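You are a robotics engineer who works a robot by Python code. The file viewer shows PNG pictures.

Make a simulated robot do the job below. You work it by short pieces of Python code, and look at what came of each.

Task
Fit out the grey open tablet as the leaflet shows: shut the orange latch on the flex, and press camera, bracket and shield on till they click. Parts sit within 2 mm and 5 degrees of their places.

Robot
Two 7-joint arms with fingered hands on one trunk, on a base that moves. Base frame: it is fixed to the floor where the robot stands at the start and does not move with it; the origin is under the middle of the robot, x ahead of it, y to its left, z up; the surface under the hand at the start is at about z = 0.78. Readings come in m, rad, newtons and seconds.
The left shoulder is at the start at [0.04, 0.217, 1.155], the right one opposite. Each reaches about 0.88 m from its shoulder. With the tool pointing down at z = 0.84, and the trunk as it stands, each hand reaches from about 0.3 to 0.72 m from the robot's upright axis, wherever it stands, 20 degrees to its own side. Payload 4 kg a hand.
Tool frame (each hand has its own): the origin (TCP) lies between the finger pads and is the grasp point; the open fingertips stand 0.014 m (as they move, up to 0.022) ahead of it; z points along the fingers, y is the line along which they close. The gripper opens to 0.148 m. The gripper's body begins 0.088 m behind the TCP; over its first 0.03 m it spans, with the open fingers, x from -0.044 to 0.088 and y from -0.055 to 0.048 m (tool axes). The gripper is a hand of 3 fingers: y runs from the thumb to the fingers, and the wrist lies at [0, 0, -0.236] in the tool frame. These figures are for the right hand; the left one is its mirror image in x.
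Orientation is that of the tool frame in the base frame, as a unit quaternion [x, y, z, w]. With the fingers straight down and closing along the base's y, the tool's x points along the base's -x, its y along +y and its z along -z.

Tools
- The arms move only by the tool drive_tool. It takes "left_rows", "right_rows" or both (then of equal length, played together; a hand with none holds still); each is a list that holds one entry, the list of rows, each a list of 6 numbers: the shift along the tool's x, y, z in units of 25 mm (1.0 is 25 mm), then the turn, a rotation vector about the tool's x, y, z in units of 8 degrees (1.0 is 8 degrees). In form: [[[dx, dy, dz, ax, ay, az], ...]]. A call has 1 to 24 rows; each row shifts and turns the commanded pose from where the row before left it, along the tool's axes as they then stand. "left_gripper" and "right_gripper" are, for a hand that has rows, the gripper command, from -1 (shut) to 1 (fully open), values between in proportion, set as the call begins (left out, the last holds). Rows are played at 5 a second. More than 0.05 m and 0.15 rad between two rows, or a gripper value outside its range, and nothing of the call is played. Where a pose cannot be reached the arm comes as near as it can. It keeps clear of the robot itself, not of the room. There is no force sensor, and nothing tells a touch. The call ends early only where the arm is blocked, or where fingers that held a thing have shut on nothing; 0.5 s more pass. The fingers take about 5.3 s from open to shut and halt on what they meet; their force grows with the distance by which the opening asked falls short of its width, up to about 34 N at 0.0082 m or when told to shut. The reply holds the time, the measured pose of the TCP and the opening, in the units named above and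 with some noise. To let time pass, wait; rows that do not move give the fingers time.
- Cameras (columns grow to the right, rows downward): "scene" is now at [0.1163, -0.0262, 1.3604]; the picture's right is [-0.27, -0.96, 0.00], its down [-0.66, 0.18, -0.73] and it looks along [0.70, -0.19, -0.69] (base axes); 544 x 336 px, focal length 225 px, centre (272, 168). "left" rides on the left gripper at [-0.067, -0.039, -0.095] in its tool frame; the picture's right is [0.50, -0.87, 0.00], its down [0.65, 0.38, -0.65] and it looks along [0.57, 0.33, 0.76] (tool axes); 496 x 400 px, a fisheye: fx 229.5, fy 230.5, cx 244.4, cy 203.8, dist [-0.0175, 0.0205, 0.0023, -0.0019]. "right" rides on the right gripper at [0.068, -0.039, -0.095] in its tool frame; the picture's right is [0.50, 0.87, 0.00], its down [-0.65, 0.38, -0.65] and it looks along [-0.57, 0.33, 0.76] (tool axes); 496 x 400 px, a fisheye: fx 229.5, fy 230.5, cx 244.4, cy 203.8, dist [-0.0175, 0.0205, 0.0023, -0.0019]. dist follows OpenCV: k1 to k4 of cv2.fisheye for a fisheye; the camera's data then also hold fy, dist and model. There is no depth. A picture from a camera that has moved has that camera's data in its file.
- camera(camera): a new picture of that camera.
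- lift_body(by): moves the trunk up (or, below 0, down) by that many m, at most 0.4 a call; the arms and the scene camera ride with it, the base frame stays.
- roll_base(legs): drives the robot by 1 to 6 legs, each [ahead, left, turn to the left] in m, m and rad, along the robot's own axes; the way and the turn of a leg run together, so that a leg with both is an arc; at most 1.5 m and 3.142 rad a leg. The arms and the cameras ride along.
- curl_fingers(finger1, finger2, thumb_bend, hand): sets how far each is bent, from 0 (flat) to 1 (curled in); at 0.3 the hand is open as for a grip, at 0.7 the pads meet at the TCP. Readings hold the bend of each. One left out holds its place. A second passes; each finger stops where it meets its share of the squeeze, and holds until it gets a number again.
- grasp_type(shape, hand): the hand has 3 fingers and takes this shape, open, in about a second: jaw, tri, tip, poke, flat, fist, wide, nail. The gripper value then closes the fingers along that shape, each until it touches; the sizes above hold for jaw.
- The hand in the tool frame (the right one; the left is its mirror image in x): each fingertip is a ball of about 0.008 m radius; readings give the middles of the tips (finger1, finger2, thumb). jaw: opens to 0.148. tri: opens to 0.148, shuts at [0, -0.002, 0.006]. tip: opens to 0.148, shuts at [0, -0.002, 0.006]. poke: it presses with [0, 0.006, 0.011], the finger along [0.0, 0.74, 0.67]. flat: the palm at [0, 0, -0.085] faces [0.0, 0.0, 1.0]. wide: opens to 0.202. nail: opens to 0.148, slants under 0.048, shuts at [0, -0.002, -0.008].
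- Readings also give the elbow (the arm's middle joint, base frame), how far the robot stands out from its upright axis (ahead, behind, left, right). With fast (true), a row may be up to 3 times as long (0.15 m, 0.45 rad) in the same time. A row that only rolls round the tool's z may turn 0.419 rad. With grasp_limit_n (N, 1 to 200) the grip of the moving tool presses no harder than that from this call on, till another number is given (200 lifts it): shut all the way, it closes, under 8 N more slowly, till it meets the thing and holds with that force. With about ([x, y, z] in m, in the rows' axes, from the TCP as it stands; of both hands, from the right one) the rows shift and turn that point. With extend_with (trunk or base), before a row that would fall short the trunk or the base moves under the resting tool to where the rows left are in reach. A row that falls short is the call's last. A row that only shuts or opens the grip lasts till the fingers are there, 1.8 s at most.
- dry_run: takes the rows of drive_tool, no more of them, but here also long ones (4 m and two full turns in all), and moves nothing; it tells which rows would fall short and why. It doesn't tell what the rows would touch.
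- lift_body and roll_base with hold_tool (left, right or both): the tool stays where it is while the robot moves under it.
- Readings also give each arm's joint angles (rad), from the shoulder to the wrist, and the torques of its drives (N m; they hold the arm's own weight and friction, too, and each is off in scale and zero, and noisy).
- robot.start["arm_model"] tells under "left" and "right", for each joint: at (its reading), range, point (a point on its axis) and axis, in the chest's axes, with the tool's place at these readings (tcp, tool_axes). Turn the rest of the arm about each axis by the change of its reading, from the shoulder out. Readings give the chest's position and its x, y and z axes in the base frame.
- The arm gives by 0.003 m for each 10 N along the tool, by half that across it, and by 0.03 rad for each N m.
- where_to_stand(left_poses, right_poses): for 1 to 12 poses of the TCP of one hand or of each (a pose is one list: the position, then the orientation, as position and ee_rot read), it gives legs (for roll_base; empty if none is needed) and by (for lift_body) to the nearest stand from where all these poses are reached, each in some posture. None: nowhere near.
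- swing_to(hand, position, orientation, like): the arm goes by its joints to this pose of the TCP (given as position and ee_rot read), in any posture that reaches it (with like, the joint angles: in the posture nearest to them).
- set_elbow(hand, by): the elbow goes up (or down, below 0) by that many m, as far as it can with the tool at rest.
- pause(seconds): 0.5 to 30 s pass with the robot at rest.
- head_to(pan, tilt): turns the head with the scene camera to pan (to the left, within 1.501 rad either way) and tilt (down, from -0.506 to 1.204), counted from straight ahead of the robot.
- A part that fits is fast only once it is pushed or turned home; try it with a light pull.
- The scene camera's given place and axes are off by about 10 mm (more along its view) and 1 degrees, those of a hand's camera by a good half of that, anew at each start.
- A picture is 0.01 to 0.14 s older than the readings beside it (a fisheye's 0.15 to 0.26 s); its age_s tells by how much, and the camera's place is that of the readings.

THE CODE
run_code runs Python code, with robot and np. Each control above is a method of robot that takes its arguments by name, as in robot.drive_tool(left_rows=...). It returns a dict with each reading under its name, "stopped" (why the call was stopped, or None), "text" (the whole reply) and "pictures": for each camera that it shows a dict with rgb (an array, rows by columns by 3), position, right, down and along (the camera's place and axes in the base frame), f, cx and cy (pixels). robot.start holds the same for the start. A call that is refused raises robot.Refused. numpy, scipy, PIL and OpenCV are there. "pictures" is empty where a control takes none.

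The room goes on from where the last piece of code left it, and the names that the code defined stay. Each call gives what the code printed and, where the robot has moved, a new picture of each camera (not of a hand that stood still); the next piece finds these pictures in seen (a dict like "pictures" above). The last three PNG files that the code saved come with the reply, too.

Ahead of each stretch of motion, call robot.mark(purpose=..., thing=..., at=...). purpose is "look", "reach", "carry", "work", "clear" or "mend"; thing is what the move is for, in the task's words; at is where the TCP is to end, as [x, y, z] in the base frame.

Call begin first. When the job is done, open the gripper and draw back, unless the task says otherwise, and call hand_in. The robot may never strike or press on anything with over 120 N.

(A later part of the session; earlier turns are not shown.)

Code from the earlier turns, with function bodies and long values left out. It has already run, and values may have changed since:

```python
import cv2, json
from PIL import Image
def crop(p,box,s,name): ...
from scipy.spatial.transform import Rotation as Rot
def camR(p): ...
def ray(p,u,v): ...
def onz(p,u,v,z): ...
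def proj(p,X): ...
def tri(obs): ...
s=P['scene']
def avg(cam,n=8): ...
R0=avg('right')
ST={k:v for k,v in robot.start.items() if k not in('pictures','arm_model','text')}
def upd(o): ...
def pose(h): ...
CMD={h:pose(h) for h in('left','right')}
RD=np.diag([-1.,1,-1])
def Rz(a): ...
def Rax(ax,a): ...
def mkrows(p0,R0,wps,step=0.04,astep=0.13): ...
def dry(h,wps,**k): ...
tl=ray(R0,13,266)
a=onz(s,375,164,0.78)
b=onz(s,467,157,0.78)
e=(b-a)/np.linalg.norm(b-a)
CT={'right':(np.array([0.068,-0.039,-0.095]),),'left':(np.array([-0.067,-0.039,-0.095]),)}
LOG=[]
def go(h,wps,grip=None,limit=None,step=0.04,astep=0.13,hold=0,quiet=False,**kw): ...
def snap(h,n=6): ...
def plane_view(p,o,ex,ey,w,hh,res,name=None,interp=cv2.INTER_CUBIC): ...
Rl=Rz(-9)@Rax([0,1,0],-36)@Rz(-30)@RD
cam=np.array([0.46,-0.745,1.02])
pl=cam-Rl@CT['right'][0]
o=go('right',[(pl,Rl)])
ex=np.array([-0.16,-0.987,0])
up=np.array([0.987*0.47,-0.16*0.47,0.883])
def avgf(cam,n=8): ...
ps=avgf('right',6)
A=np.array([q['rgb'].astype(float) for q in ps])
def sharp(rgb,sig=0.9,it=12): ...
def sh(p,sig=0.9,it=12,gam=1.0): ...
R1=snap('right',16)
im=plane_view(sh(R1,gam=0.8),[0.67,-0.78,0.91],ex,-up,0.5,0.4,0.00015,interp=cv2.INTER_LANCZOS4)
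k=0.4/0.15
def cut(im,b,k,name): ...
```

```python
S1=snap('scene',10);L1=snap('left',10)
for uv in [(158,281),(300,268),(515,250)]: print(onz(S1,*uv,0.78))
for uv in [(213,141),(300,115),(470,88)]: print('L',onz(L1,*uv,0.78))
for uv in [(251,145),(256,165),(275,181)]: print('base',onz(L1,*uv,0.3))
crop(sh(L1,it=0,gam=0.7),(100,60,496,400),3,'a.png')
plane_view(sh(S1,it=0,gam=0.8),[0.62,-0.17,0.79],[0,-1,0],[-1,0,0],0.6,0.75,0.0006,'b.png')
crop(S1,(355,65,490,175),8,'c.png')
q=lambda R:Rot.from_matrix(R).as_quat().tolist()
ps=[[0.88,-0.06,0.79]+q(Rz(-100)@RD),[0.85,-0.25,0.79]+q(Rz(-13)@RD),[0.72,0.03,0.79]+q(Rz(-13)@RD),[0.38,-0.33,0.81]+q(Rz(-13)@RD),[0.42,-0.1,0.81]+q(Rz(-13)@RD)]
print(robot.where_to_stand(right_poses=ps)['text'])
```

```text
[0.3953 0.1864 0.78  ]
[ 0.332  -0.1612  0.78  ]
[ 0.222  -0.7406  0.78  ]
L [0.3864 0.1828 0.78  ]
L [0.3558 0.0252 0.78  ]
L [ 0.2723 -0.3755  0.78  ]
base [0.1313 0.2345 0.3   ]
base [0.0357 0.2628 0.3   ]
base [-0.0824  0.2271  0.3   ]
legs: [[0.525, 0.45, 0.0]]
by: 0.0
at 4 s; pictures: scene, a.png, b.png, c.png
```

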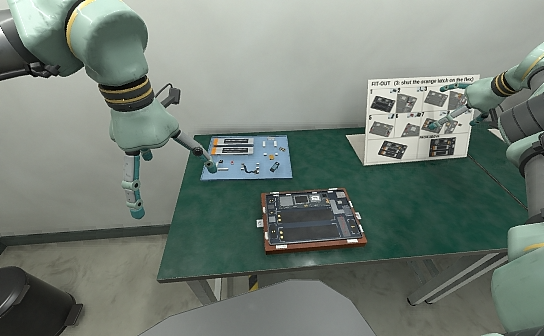

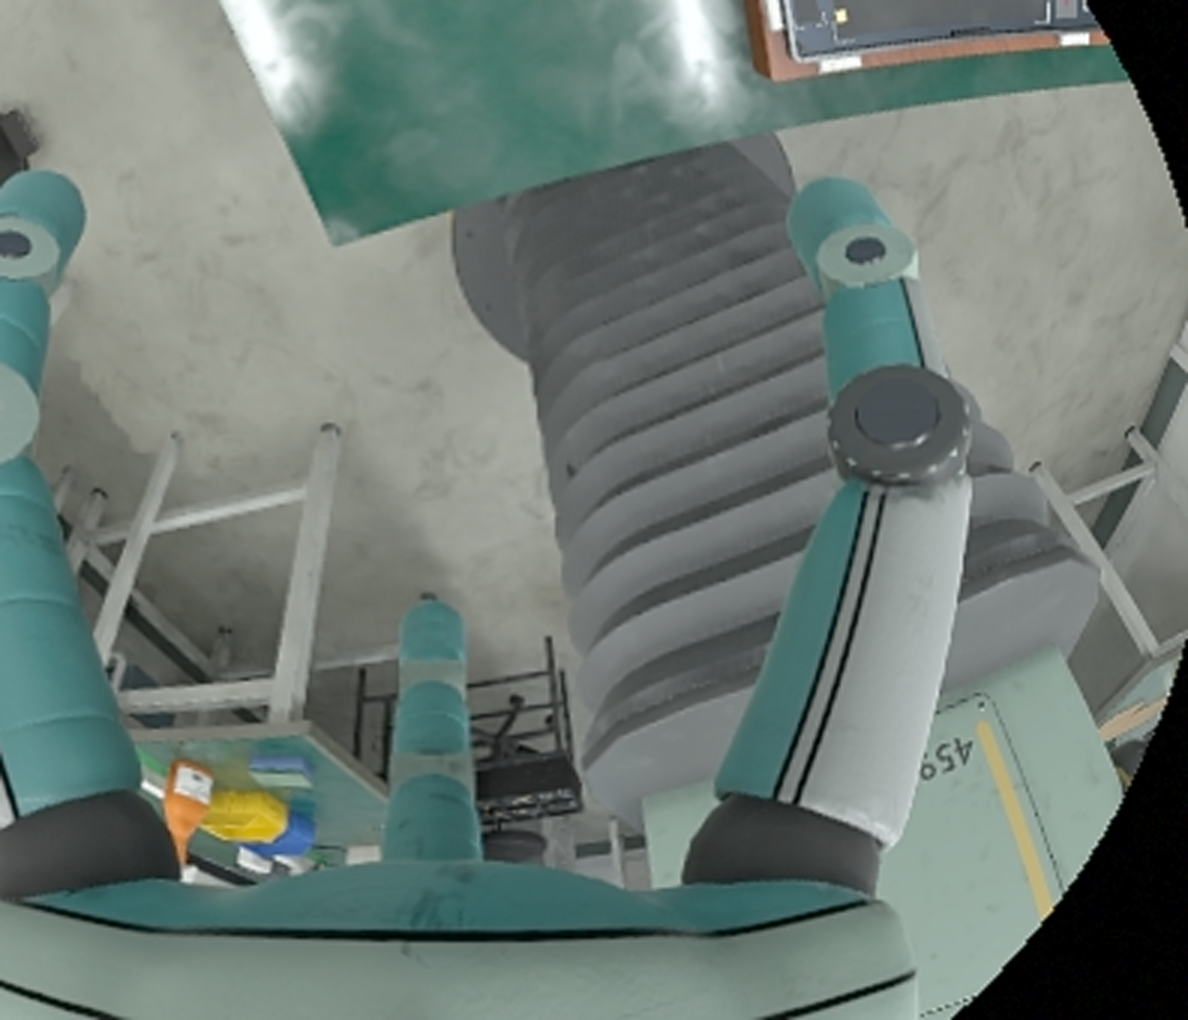

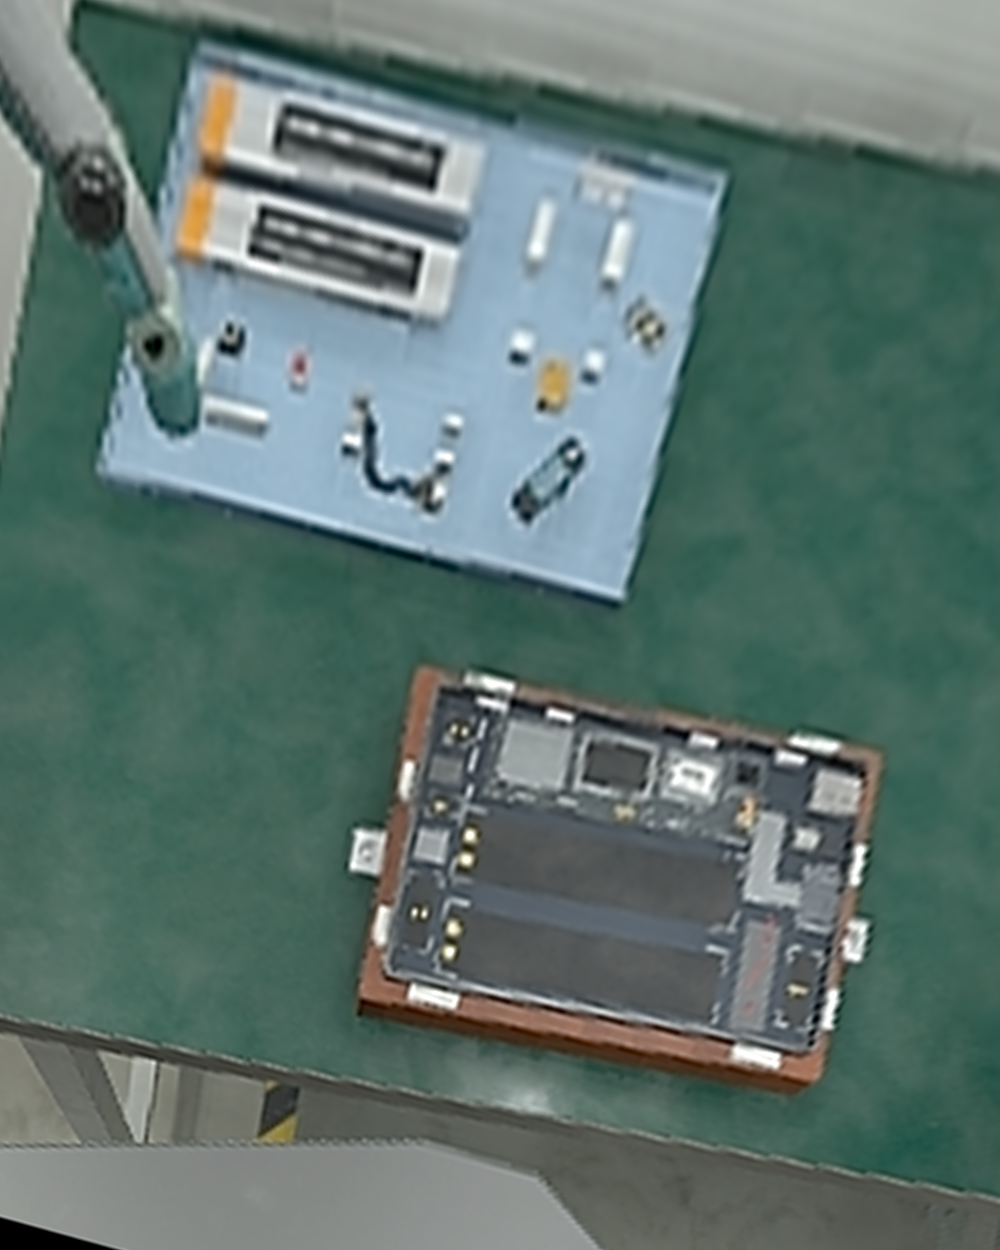

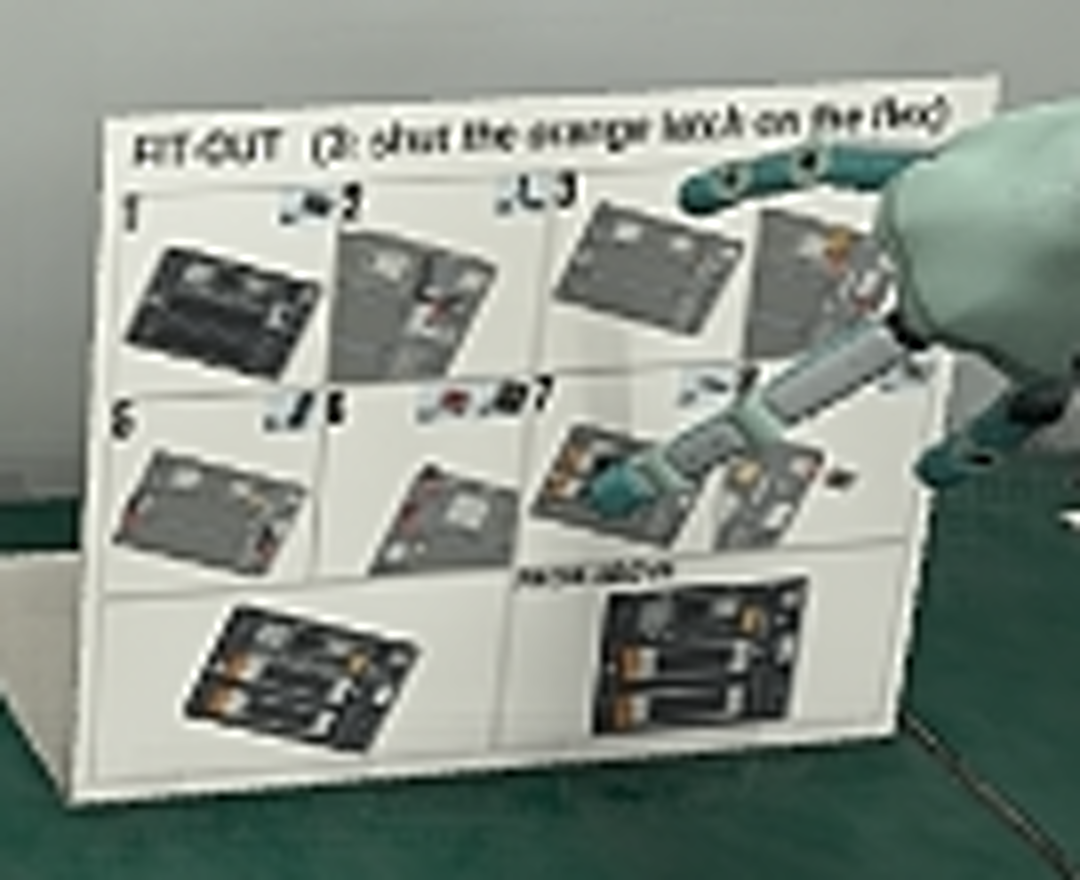

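```python
for z in (0.9,0.95,1.0,1.05):
    print(z,onz(S1,250,291,z),onz(L1,100+1010/3,60+567/3,z),onz(L1,100+700/3,60+710/3,z),'side',onz(L1,100+1097/3,60+580/3,z),onz(L1,100+582/3,60+775/3,z),onz(L1,100+610/3,60+815/3,z))
for uv in [(5,246),(100,240),(165,235)]: print('wall foot',onz(S1,*uv,0))
for uv in [(82,305),(72,325),(50,335)]: print('bin',onz(S1,*uv,0))
for uv in [(112,103),(90,97),(22,112),(130,15),(45,190)]: print('L floor',onz(L1,*uv,0))
for uv in [(212,141),(180,75),(148,2)]: print('L edge',onz(L1,*uv,0.78))
AM=robot.start['arm_model']['right']
def fk(qj,AM=AM):
    T=np.eye(4);pts=[]
    for i in range(7):
        Ri=Rot.from_rotvec(np.array(AM['axis'][i])/np.linalg.norm(AM['axis'][i])*(qj[i]-AM['at'][i])).as_matrix()
        pt=np.array(AM['point'][i]);pts.append(T[:3,:3]@pt+T[:3,3])
        M=np.eye(4);M[:3,:3]=Ri;M[:3,3]=pt-Ri@pt;T=T@M
    return T[:3,:3]@AM['tcp']+T[:3,3],T[:3,:3]@np.array(AM['tool_axes']).T,pts
C=np.array(ST['chest axes']).T
p_,R_,_=fk(ST['right_joint angles']); print(C@p_+ST['chest position'],pose('right')[0])
ps=[[0.905,-0.075,0.79]+q(Rz(-100)@RD),[0.885,-0.23,0.79]+q(Rz(-13)@RD),[0.76,0.045,0.79]+q(Rz(-13)@RD),[0.40,-0.35,0.82]+q(Rz(-13)@RD),[0.45,-0.12,0.82]+q(Rz(-13)@RD),[0.51,-0.425,0.82]+q(Rz(-100)@RD)]
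print(robot.where_to_stand(right_poses=ps)['text'])
```

```text
0.9 [ 0.2721 -0.0273  0.9   ] [-0.0613 -0.198   0.9   ] [-0.0907  0.1125  0.9   ] side [-0.202  -0.3421  0.9   ] [-0.1738  0.2588  0.9   ] [-0.3499  0.2823  0.9   ]
0.95 [ 0.2552 -0.0274  0.95  ] [ 0.0509 -0.1504  0.95  ] [0.0274 0.0992 0.95  ] side [-0.0622 -0.2663  0.95  ] [-0.0395  0.2168  0.95  ] [-0.1811  0.2357  0.95  ]
1.0 [ 0.2383 -0.0274  1.    ] [ 0.1632 -0.1029  1.    ] [0.1454 0.0859 1.    ] side [ 0.0776 -0.1905  1.    ] [0.0948 0.1748 1.    ] [-0.0123  0.1891  1.    ]
1.05 [ 0.2214 -0.0275  1.05  ] [ 0.2755 -0.0553  1.05  ] [0.2634 0.0726 1.05  ] side [ 0.2175 -0.1147  1.05  ] [0.2291 0.1328 1.05  ] [0.1566 0.1425 1.05  ]
wall foot [1.2615 1.4459 0.    ]
wall foot [1.1447 0.8656 0.    ]
wall foot [1.069 0.455 0.   ]
bin [0.7484 0.8561 0.    ]
bin [0.6606 0.8756 0.    ]
bin [0.6425 0.9656 0.    ]
L floor [0.6545 0.8192 0.    ]
L floor [0.7811 0.9123 0.    ]
L floor [1.1473 1.4727 0.    ]
L floor [0.9549 0.4274 0.    ]
L floor [0.624  1.9472 0.    ]
L edge [0.3874 0.1844 0.78  ]
L edge [0.5174 0.1616 0.78  ]
L edge [0.6522 0.1333 0.78  ]
[ 0.567  -0.7504  0.9967] [ 0.5704 -0.7509  0.9916]
legs: [[0.15, 0.0, 0.0], [0.0, 0.0, 1.571]]
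by: -0.3
at 4 s; pictures: scene
```

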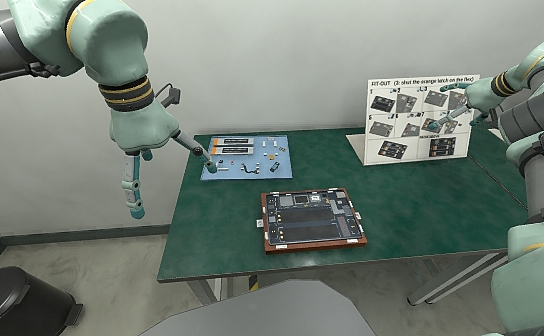

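```python
print(tri([(S1,355+104/8,65+120/8),(R0,13,266)]))
print(tri([(S1,355+70/8,65+803/8),(R1,425,35),(R0,10,93)]))
print(tri([(S1,355+897/8,65+737/8),(R1,74,26)]))
print(tri([(S1,355+548/8,65+172/8),(R1,254,250)]))
p_,R_=pose('right'); cam=R1['position']; print(cam,[p_+R_@np.array(t) for t in ST['right_fingertips']])
R2_=Rz(-17)@R_; p2_=cam+[-0.002,0,0.0]-R2_@CT['right'][0]
dry('right',[(p2_,R2_)]);
```

```text
(array([ 0.8196, -0.5913,  1.0284]), [array([ 0.4, -0.3]), array([ 0.7, -0. ])])
(array([ 0.5434, -0.5723,  0.8611]), [array([32. , -2.8]), array([23.6,  1.5]), array([38.1, 29.4])])
(array([ 0.5322, -0.9161,  0.8112]), [array([4.5, 0.9]), array([11.1,  2.7])])
(array([ 0.733 , -0.7622,  1.0157]), [array([-0.7,  0.9]), array([-1.1,  2.7])])
[ 0.454  -0.7342  1.0252] [array([ 0.5502, -0.6768,  0.9629]), array([ 0.6407, -0.7601,  1.034 ]), array([ 0.5309, -0.8172,  0.9642])]
3 every row is in reach
right fingertips at the last pose, as now bent (base frame): [[0.561, -0.703, 0.968], [0.622, -0.809, 1.039], [0.501, -0.832, 0.969]]
at 4 s; pictures: scene
```

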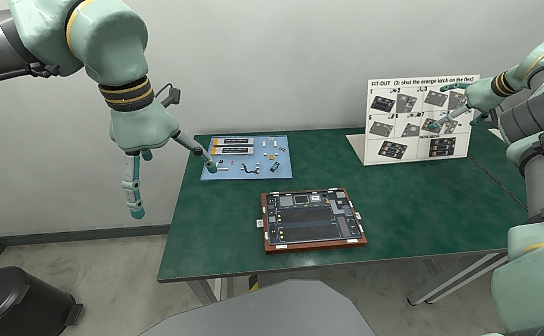

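```python
R2_=Rz(-22)@R_; p2_=cam+[0.012,0.0,-0.025]-R2_@CT['right'][0]
robot.mark(purpose='look',thing='leaflet',at=p2_.tolist())
o=go('right',[(p2_,R2_)]); print(o['text'][-700:])
R2=snap('right',16)
crop(sh(R2,it=6),(0,0,496,400),2,'a.png')
im=plane_view(sh(R2,it=6,gam=0.8),[0.66,-0.84,0.90],ex,-np.array([0.987*0.55,-0.16*0.55,0.835]),0.28,0.34,0.00025,'b.png',interp=cv2.INTER_LANCZOS4)
```

```text
right t 5.3 pos [ 0.5692 -0.7831  0.9729] err mm [ 0.4 10.4  5.5] deg [-0.19  0.35  3.53] open 0.1477
0.0713, 0.0413, 0.006], [-0.0002, -0.0817, 0.0055]]
right_joint angles: [1.541, 0.979, -1.124, 0.22, -2.136, 1.251, 1.377]
right_joint torques: [13.6, -0.1, 2.19, 3.37, 0.12, -0.29, -0.03]
right_elbow: [0.267, -0.5027, 1.1644]
right hand out of reach, approached as far as the arm can: row 3 (row 3: the arm is stretched; short by 0.009 m and 0.07 rad)
right joints allow a turn about the tool's z of: [1.571, -4.363]
trunk travel left (down, up): [-0.326, 0.18]
robot x, y, heading: [-0.0044, -0.0027, -0.0]
stands out: [0.646, 0.276, 0.407, 0.847]
chest position: [0.0053, -0.0031, 1.1553]
chest axes: [[1.0, 0.0, -0.0043], [0.0, 1.0, 0.0021], [0.0043, -0.0021, 1.0]]
head pan, tilt: [-0.269, 0.75]
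at 5 s; pictures: scene, right, a.png, b.png
```

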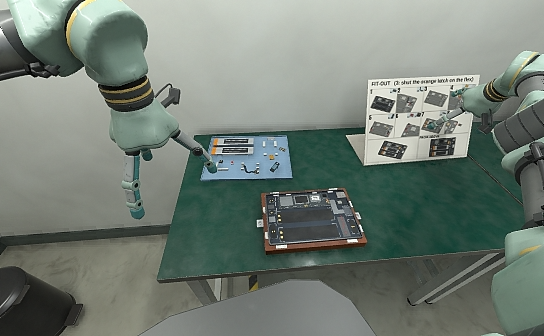

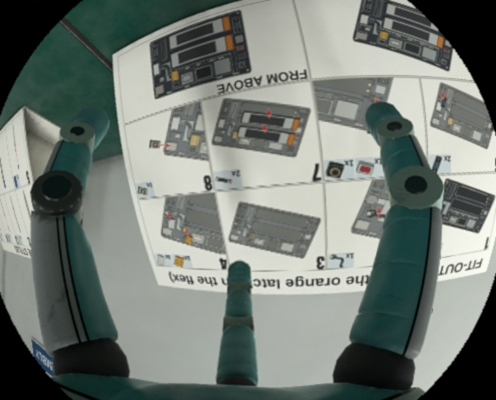

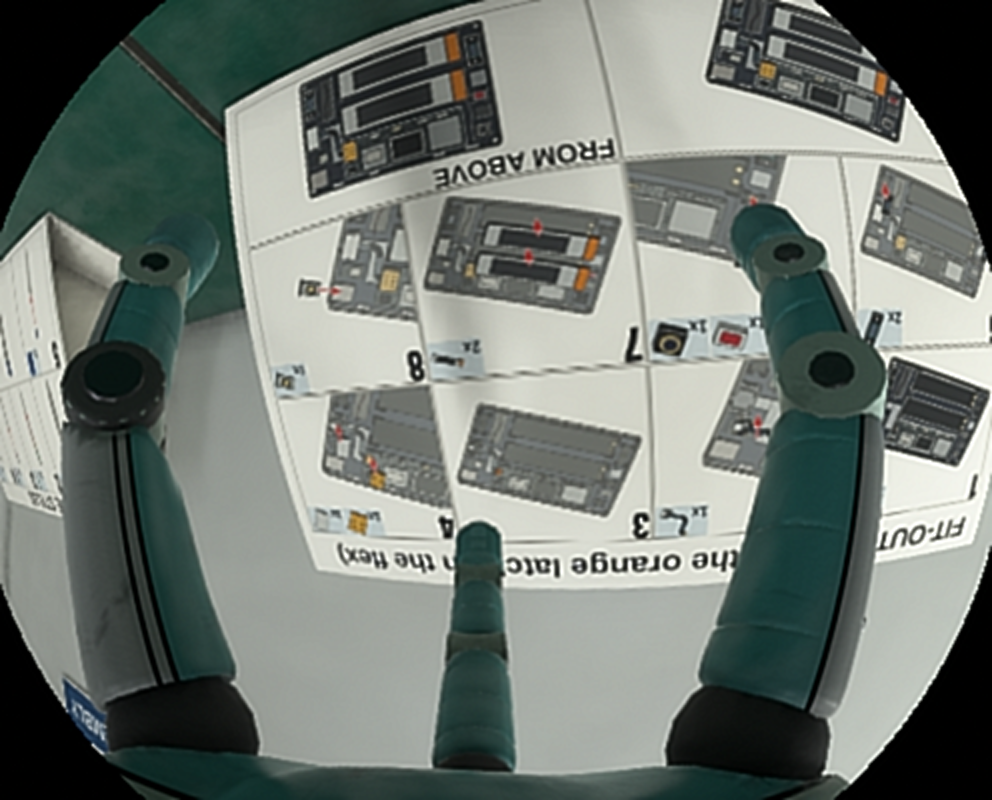

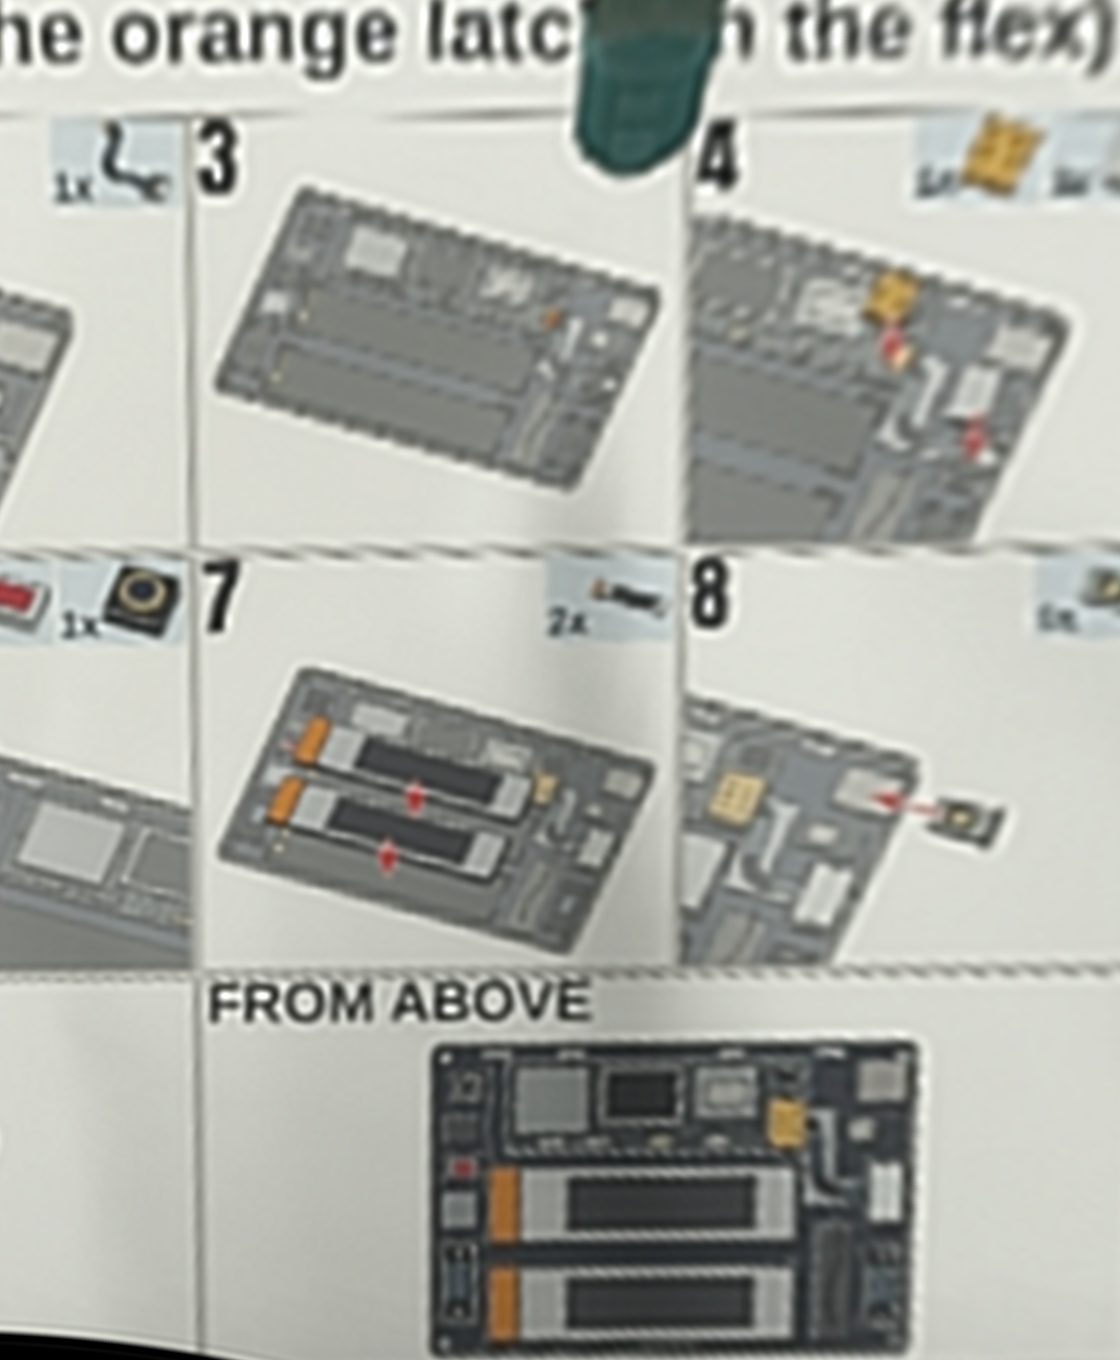

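```python
CMD['right']=pose('right')
def Ry(psi): return Rz(psi)@RD
P1=np.array([0.50,-0.415,0.865])
robot.mark(purpose='look',thing='tablet',at=P1.tolist())
o=go('right',[([0.49,-0.60,0.94],Rz(-5)@Rax([0,1,0],-12)@RD),(P1,Ry(42))]); print(o['text'][-800:])
R3=snap('right',12)
crop(sh(R3,it=6),(0,0,496,400),2,'a.png')
crop(sh(R3,it=6,gam=0.75),(100,80,400,260),5,'b.png')
```

```text
right t 9.7 pos [ 0.4989 -0.4137  0.8668] err mm [-1.1  1.3  1.8] deg [ 0.23 -0.28 -0.06] open 0.1477
 [0.3602, 0.3498, 1.2688]
right_position: [0.4989, -0.4137, 0.8668]
right_ee_rot: [-0.358, 0.934, 0.001, 0.003]
right_opening: 0.1477
right_shape: jaw
right_bend: [0.3, 0.3, 0.3]
right_fingertips: [[0.0708, 0.041, 0.0059], [-0.0713, 0.0413, 0.006], [-0.0002, -0.0817, 0.0055]]
right_joint angles: [1.381, 1.075, -1.454, 1.595, -2.241, 1.833, 0.777]
right_joint torques: [14.15, 2.24, 7.49, 2.33, -0.02, 0.12, 0.04]
right_elbow: [0.2358, -0.5252, 1.1204]
right joints allow a turn about the tool's z of: [2.618, -3.84]
trunk travel left (down, up): [-0.326, 0.18]
robot x, y, heading: [-0.0044, -0.0027, -0.0]
stands out: [0.565, 0.276, 0.407, 0.593]
chest position: [0.0048, -0.0009, 1.1558]
chest axes: [[1.0, 0.0, -0.0044], [0.0, 1.0, 0.0013], [0.0044, -0.0013, 1.0]]
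head pan, tilt: [-0.269, 0.75]
at 10 s; pictures: scene, right, a.png, b.png
```

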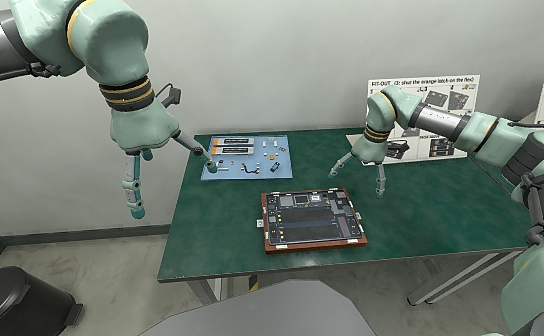

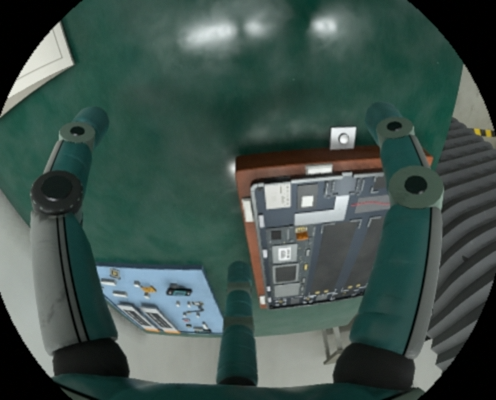

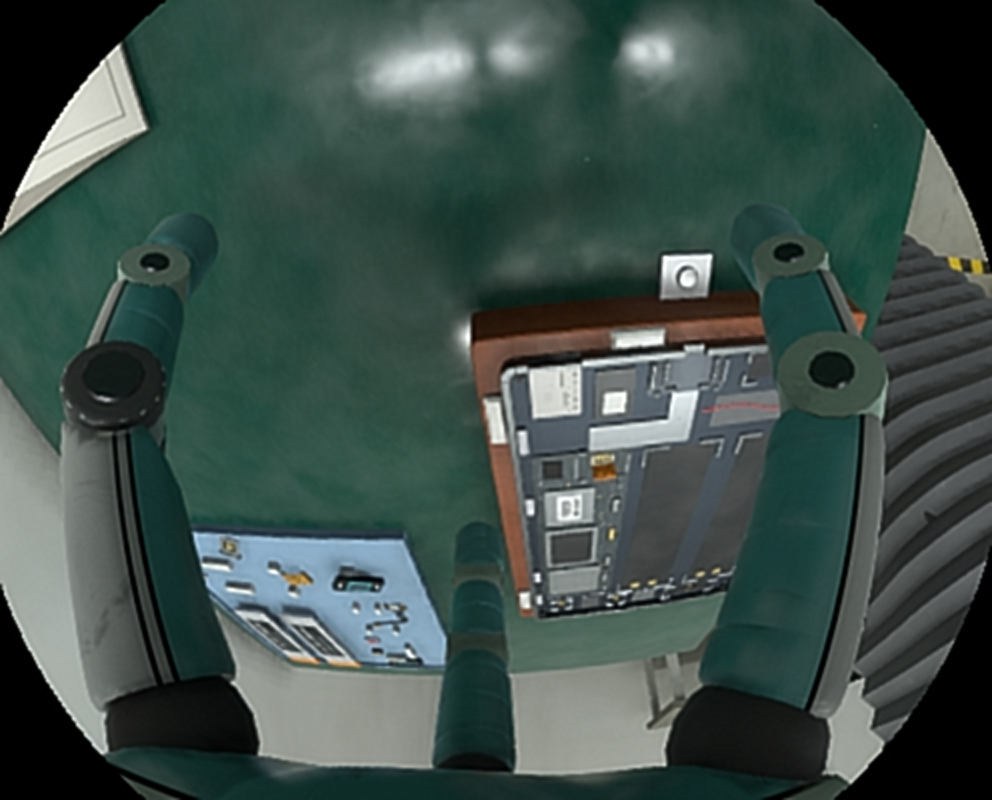

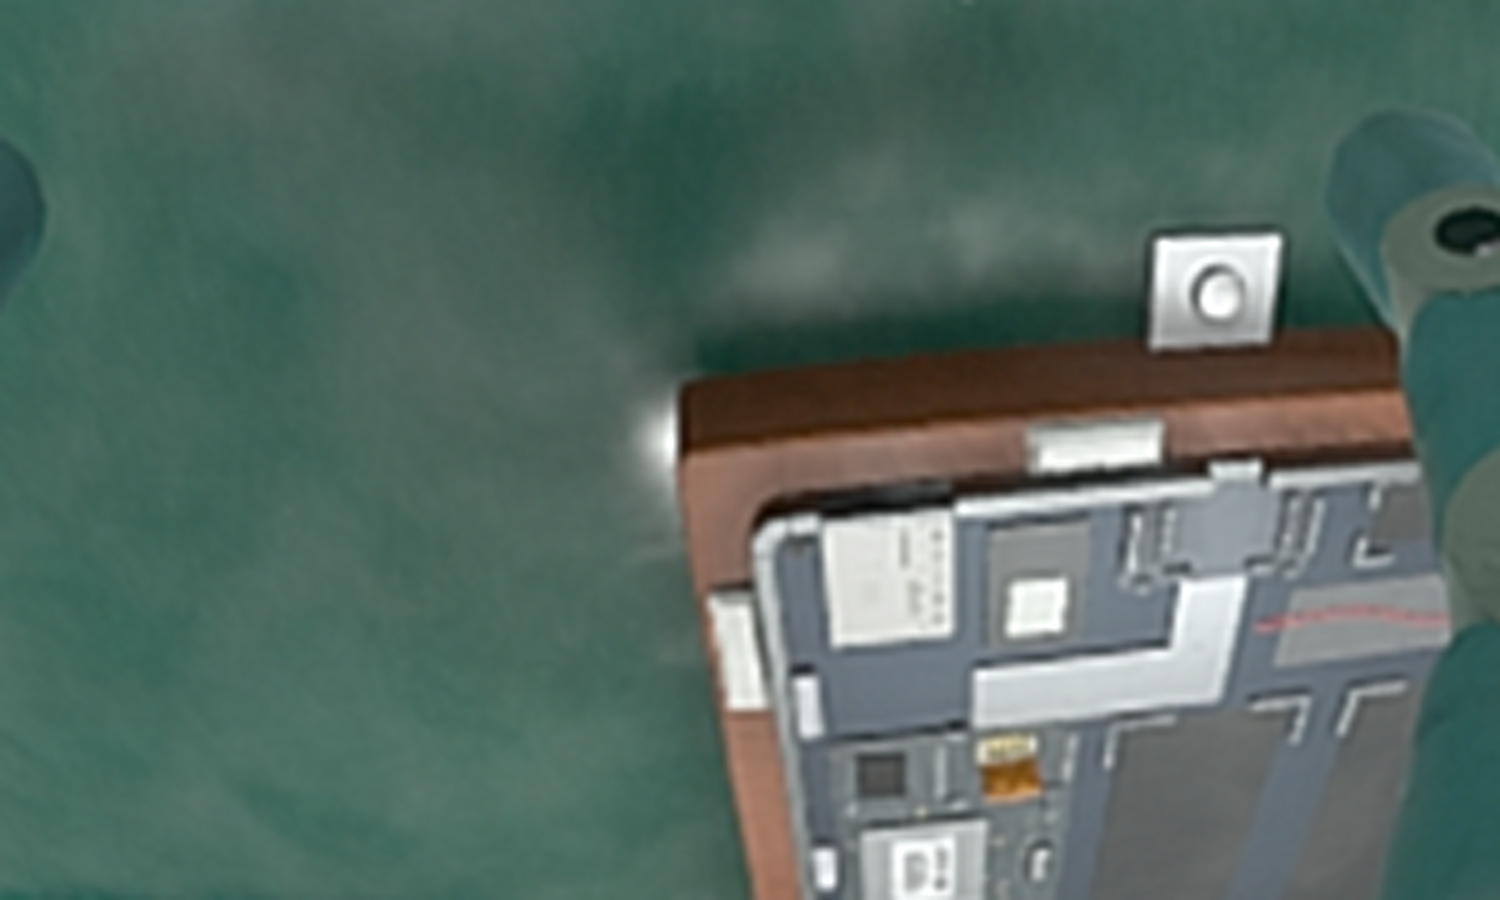

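```python
def c3(x,y): return (R3,100+x/5-.4,80+y/5-.4)
def c0(x,y): return (R0,130+x/4-.375,20+y/4-.375)
print(tri([c3(1036,606),c0(170,367)]))
print(tri([c3(1218,293),c0(143,225)]))
print(tri([c3(922,868),c0(279,493)]))
print(tri([c3(880,775),c0(211,466)]))
print(tri([c3(1222,699),c0(281,334)]))
print(tri([c3(684,459),c0(47,417)]))
```

```text
(array([ 0.4585, -0.3514,  0.8103]), [array([ 2.5, -2.6]), array([-0. ,  1.8])])
(array([ 0.4129, -0.3906,  0.7862]), [array([ 2.6, -3.2]), array([0.5, 2. ])])
(array([ 0.4921, -0.2843,  0.8107]), [array([ 2.2, -2.1]), array([-0.4,  1.8])])
(array([ 0.4943, -0.3173,  0.8103]), [array([ 2.5, -2.4]), array([-0.3,  1.9])])
(array([ 0.4243, -0.3142,  0.8095]), [array([ 2. , -2.1]), array([0. , 1.7])])
(array([ 0.5069, -0.3971,  0.8079]), [array([ 3.6, -3.6]), array([-0.2,  2.1])])
at 10 s; pictures: none, as the robot has not moved
```

```python
P2=np.array([0.505,-0.30,0.848])
robot.mark(purpose='look',thing='tablet',at=P2.tolist())
o=go('right',[(P2,Ry(-8))])
R4=snap('right',12)
crop(sh(R4,it=6),(0,0,496,400),2,'a.png')
U=np.array([0.983,-0.185,0]);V=np.array([0.185,0.983,0])
plane_view(sh(R4,it=6,gam=0.75),[0.455,-0.335,0.81],-V,-U,0.12,0.13,0.0001,'b.png',interp=cv2.INTER_LANCZOS4);
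```

```text
right t 11.7 pos [ 0.5011 -0.2981  0.8495] err mm [-3.9  1.9  1.5] deg [-0.02 -0.23 -0.02] open 0.1477
at 12 s; pictures: scene, right, a.png, b.png
```

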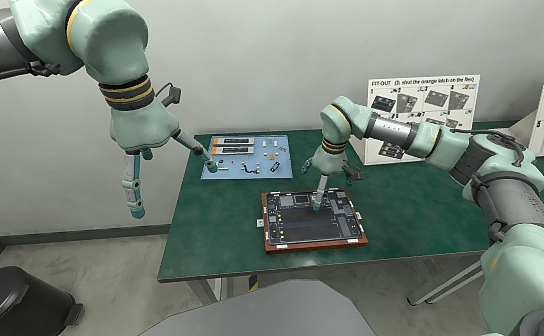

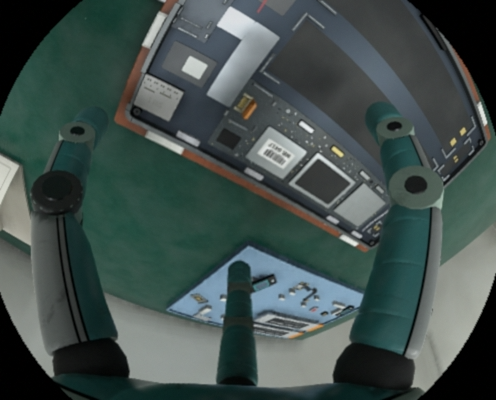

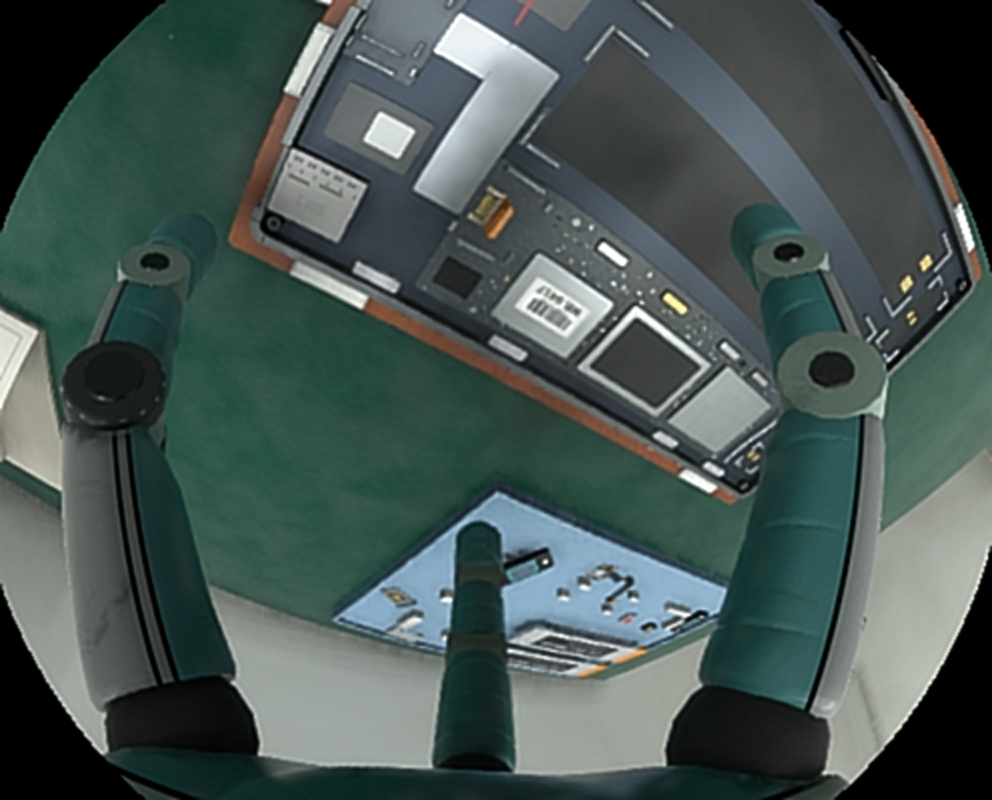

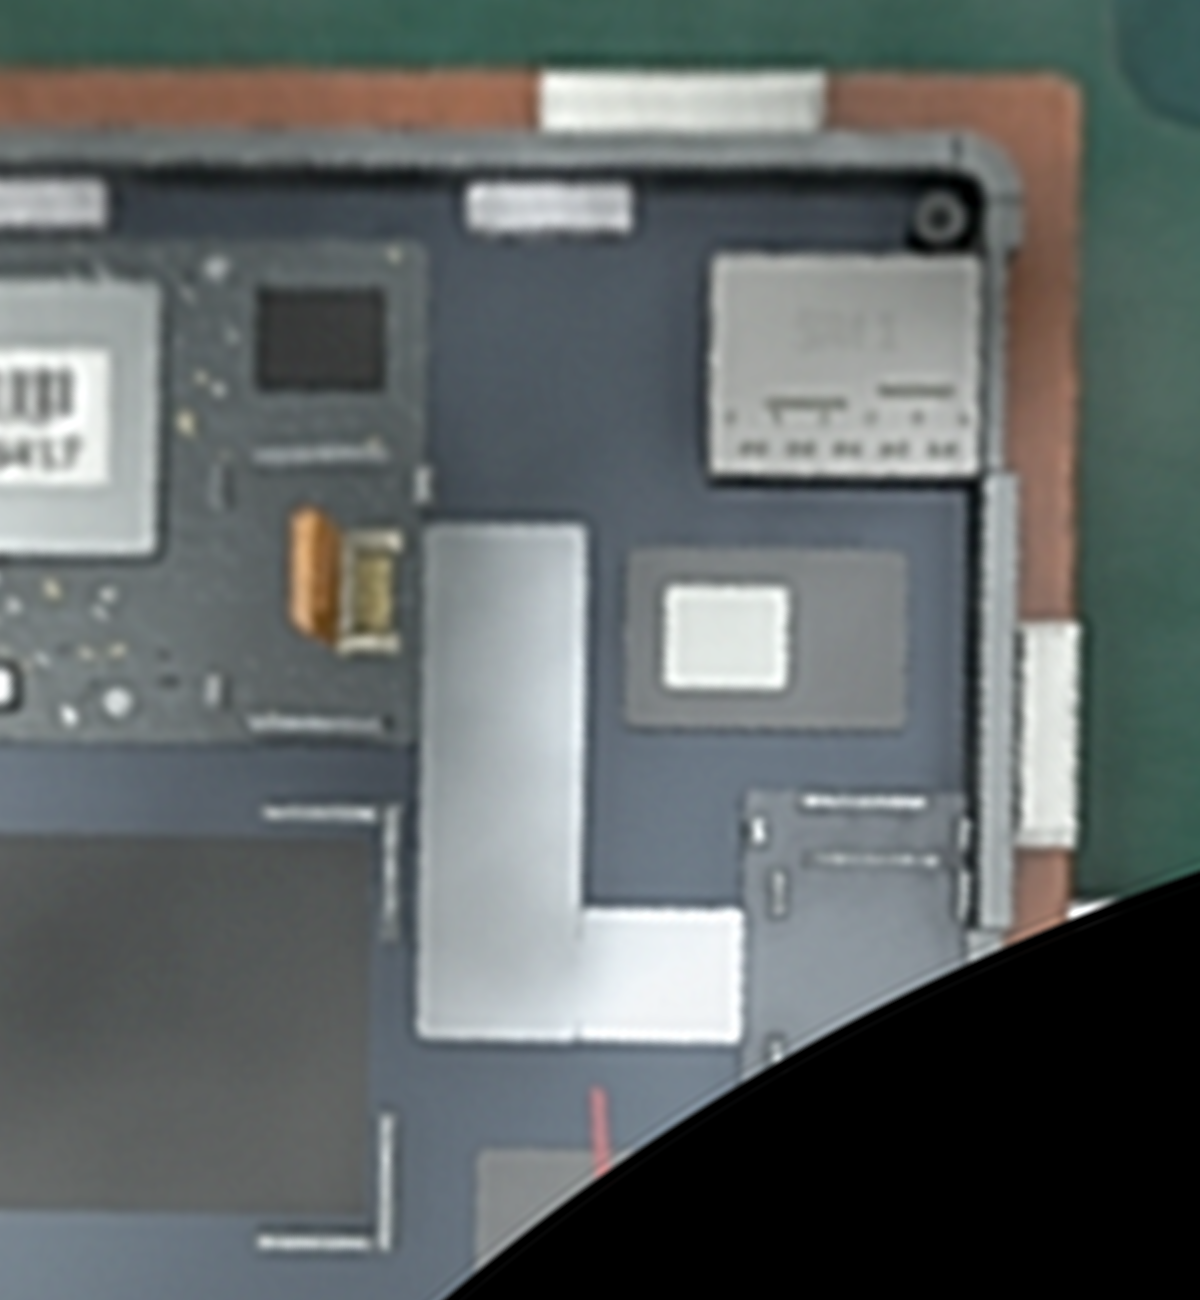

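```python
R0['tcp']=(np.array(robot.start['right_position']),Rot.from_quat(robot.start['right_ee_rot']).as_matrix())
for p in (R0,R1,R2,R3,R4):
    t,R=p['tcp']; print(R.T@(p['position']-t), Rot.from_matrix(R.T@camR(p)).as_rotvec(degrees=True), p['position'])
print(o['pictures']['right']['position'],seen['right']['position'])
print(o['text'])
oo=robot.camera(camera='right'); print(oo.keys(), repr(oo['pictures']['right']['position'][0]),repr(oo['pictures']['right']['right'][0]), repr(o['right_ee_rot']))
import os; print(os.listdir('.')[:30])
```

```text
[ 0.0687 -0.0377 -0.0965] [-36.9418 -21.3547  57.3648] [ 0.2983 -0.3039  1.1774]
[ 0.067 -0.038 -0.095] [-36.9924 -21.41    57.3243] [ 0.454  -0.7342  1.0252]
[ 0.0682 -0.0392 -0.0958] [-36.9533 -21.3402  57.3098] [ 0.4625 -0.7298  1.0066]
[ 0.0671 -0.0377 -0.0942] [-36.9265 -21.2234  57.3495] [ 0.4737 -0.487   0.9606]
[ 0.0666 -0.0385 -0.0954] [-36.9654 -21.1752  57.3856] [ 0.4294 -0.3269  0.9446]
Traceback (most recent call last):
  File "code13", line 5, in <module>
    print(o['pictures']['right']['position'],seen['right']['position'])
          ~~~~~~~~~~~~~^^^^^^^^^
KeyError: 'right'
at 12 s; pictures: none, as the robot has not moved
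```

```python
print(seen['right']['position'])
print(o['text'])
oo=robot.camera(camera='right'); print(oo.keys(), repr(oo['pictures']['right']['position'][0]),repr(oo['pictures']['right']['right'][0]), repr(o['right_ee_rot']))
for i in range(3):
    o=upd(robot.pause(seconds=0.5)); p=robot.camera(camera='right')['pictures']['right']
    t,R=pose('right'); C=np.array(ST['chest axes']).T
    print(t,o['right_ee_rot'],p['position'],R.T@(p['position']-t),o['right_joint angles'],C@fk(ST['right_joint angles'])[0]+ST['chest position'],o['right_joint torques'])
```

```text
[ 0.4294 -0.3269  0.9446]
time_s: 11.7
left_position: [0.4448, 0.083, 1.0608]
left_ee_rot: [0.0, 1.0, 0.0, -0.001]
left_opening: 0.1478
left_shape: jaw
left_bend: [0.3, 0.3, 0.3]
left_fingertips: [[-0.0705, 0.0411, 0.0059], [0.0709, 0.041, 0.006], [-0.0001, -0.0827, 0.0053]]
left_joint angles: [1.915, 0.457, -1.567, 1.833, -1.902, 2.011, -0.85]
left_joint torques: [16.4, -0.89, 5.9, -0.87, -0.08, -0.03, 0.05]
left_elbow: [0.3602, 0.3498, 1.2688]
right_position: [0.5011, -0.2981, 0.8495]
right_ee_rot: [0.07, 0.998, 0.0, 0.002]
right_opening: 0.1477
right_shape: jaw
right_bend: [0.3, 0.3, 0.3]
right_fingertips: [[0.0708, 0.041, 0.0059], [-0.0713, 0.0413, 0.006], [-0.0002, -0.0817, 0.0055]]
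right_joint angles: [1.278, 0.883, -1.346, 1.726, -2.389, 1.941, 1.899]
right_joint torques: [14.28, 1.97, 7.73, 2.52, -0.02, 0.09, -0.02]
right_elbow: [0.2837, -0.4789, 1.0892]
right joints allow a turn about the tool's z of: [1.396, -5.061]
trunk travel left (down, up): [-0.326, 0.18]
robot x, y, heading: [-0.0044, -0.0027, -0.0]
stands out: [0.589, 0.276, 0.407, 0.555]
chest position: [0.0047, -0.001, 1.1544]
chest axes: [[1.0, 0.0, -0.0046], [0.0, 1.0, 0.0009], [0.0046, -0.0009, 1.0]]
head pan, tilt: [-0.269, 0.75]
dict_keys(['stopped', 'text', 'taken', 'pictures']) np.float64(0.4294) np.float64(-0.3746) [0.07, 0.998, 0.0, 0.002]
[ 0.5012 -0.2977  0.8495] [0.069, 0.998, 0.0, 0.002] [ 0.4295 -0.3267  0.9445] [ 0.0666 -0.0386 -0.0953] [1.276, 0.881, -1.344, 1.726, -2.389, 1.939, 1.899] [ 0.4982 -0.2961  0.8533] [14.92, 2.41, 7.29, 2.03, 0.03, 0.05, -0.11]
[ 0.5012 -0.2977  0.8495] [0.069, 0.998, 0.0, 0.002] [ 0.4288 -0.3261  0.9439] [ 0.0674 -0.0381 -0.0947] [1.278, 0.883, -1.344, 1.726, -2.388, 1.939, 1.899] [ 0.4984 -0.2969  0.8543] [15.01, 2.65, 7.43, 1.96, 0.06, 0.1, -0.04]
[ 0.5012 -0.2978  0.8496] [0.069, 0.998, 0.0, 0.002] [ 0.4288 -0.3261  0.9439] [ 0.0674 -0.038  -0.0946] [1.278, 0.883, -1.344, 1.726, -2.388, 1.939, 1.899] [ 0.4984 -0.2969  0.8543] [14.65, 2.76, 7.63, 2.07, 0.07, 0.1, -0.08]
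at 13 s; pictures: scene
```

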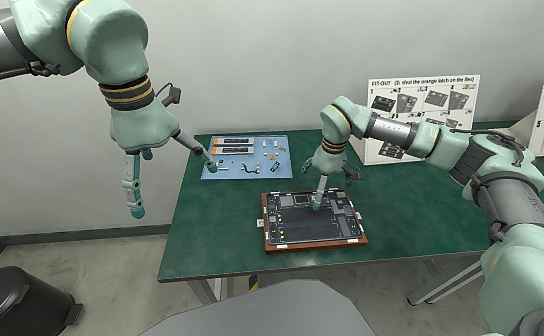

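```python
def leg_to(x,y,th):
    x0,y0,t0=ST['robot x, y, heading']; d=Rz(-np.degrees(t0))[:2,:2]@[x-x0,y-y0]; a=th-t0
    Vm=np.array([[np.sin(a),-(1-np.cos(a))],[1-np.cos(a),np.sin(a)]])/a if abs(a)>1e-6 else np.eye(2)
    return [float(v) for v in np.linalg.solve(Vm,d)]+[float(a)]
lg=leg_to(0.09,0.125,0.337); print(lg)
robot.mark(purpose='reach',thing='flex',at=[0.665,0.014,0.85])
o=upd(robot.roll_base(legs=[lg])); print(o['text'])
o=upd(robot.head_to(pan=-1.0,tilt=0.8))
CMD={h:pose(h) for h in('left','right')}
R5=snap('right',12)
crop(sh(R5,it=6),(0,0,496,400),2,'a.png')
plane_view(sh(R5,it=6,gam=0.75),[0.78,-0.1,0.785],-V,-U,0.36,0.30,0.00025,'b.png',interp=cv2.INTER_LANCZOS4);
```

```text
[0.11502234488731712, 0.11058274276599993, 0.337]
time_s: 15.2
left_position: [0.4888, 0.3533, 1.0605]
left_ee_rot: [-0.166, 0.986, 0.0, -0.002]
left_opening: 0.1478
left_shape: jaw
left_bend: [0.3, 0.3, 0.3]
left_fingertips: [[-0.0705, 0.0411, 0.0059], [0.0709, 0.041, 0.006], [-0.0001, -0.0827, 0.0053]]
left_joint angles: [1.915, 0.459, -1.567, 1.831, -1.902, 2.011, -0.852]
left_joint torques: [16.69, -1.63, 6.31, -1.15, 0.01, 0.07, 0.02]
left_elbow: [0.3224, 0.5754, 1.269]
right_position: [0.6667, 0.0118, 0.8504]
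right_ee_rot: [-0.098, 0.995, 0.0, 0.0]
right_opening: 0.1477
right_shape: jaw
right_bend: [0.3, 0.3, 0.3]
right_fingertips: [[0.0708, 0.041, 0.0059], [-0.0713, 0.0413, 0.006], [-0.0002, -0.0817, 0.0055]]
right_joint angles: [1.278, 0.881, -1.346, 1.724, -2.389, 1.939, 1.897]
right_joint torques: [14.32, 3.29, 7.27, 2.17, 0.1, 0.0, 0.03]
right_elbow: [0.5215, -0.232, 1.0859]
trunk travel left (down, up): [-0.326, 0.18]
robot x, y, heading: [0.0946, 0.1313, 0.333]
stands out: [0.59, 0.276, 0.41, 0.553]
chest position: [0.1003, 0.1307, 1.1543]
chest axes: [[0.9453, 0.326, -0.0056], [-0.3261, 0.9454, -0.0005], [0.0052, 0.0023, 1.0]]
head pan, tilt: [-0.269, 0.75]
at 17 s; pictures: scene, right, left, a.png, b.png
```

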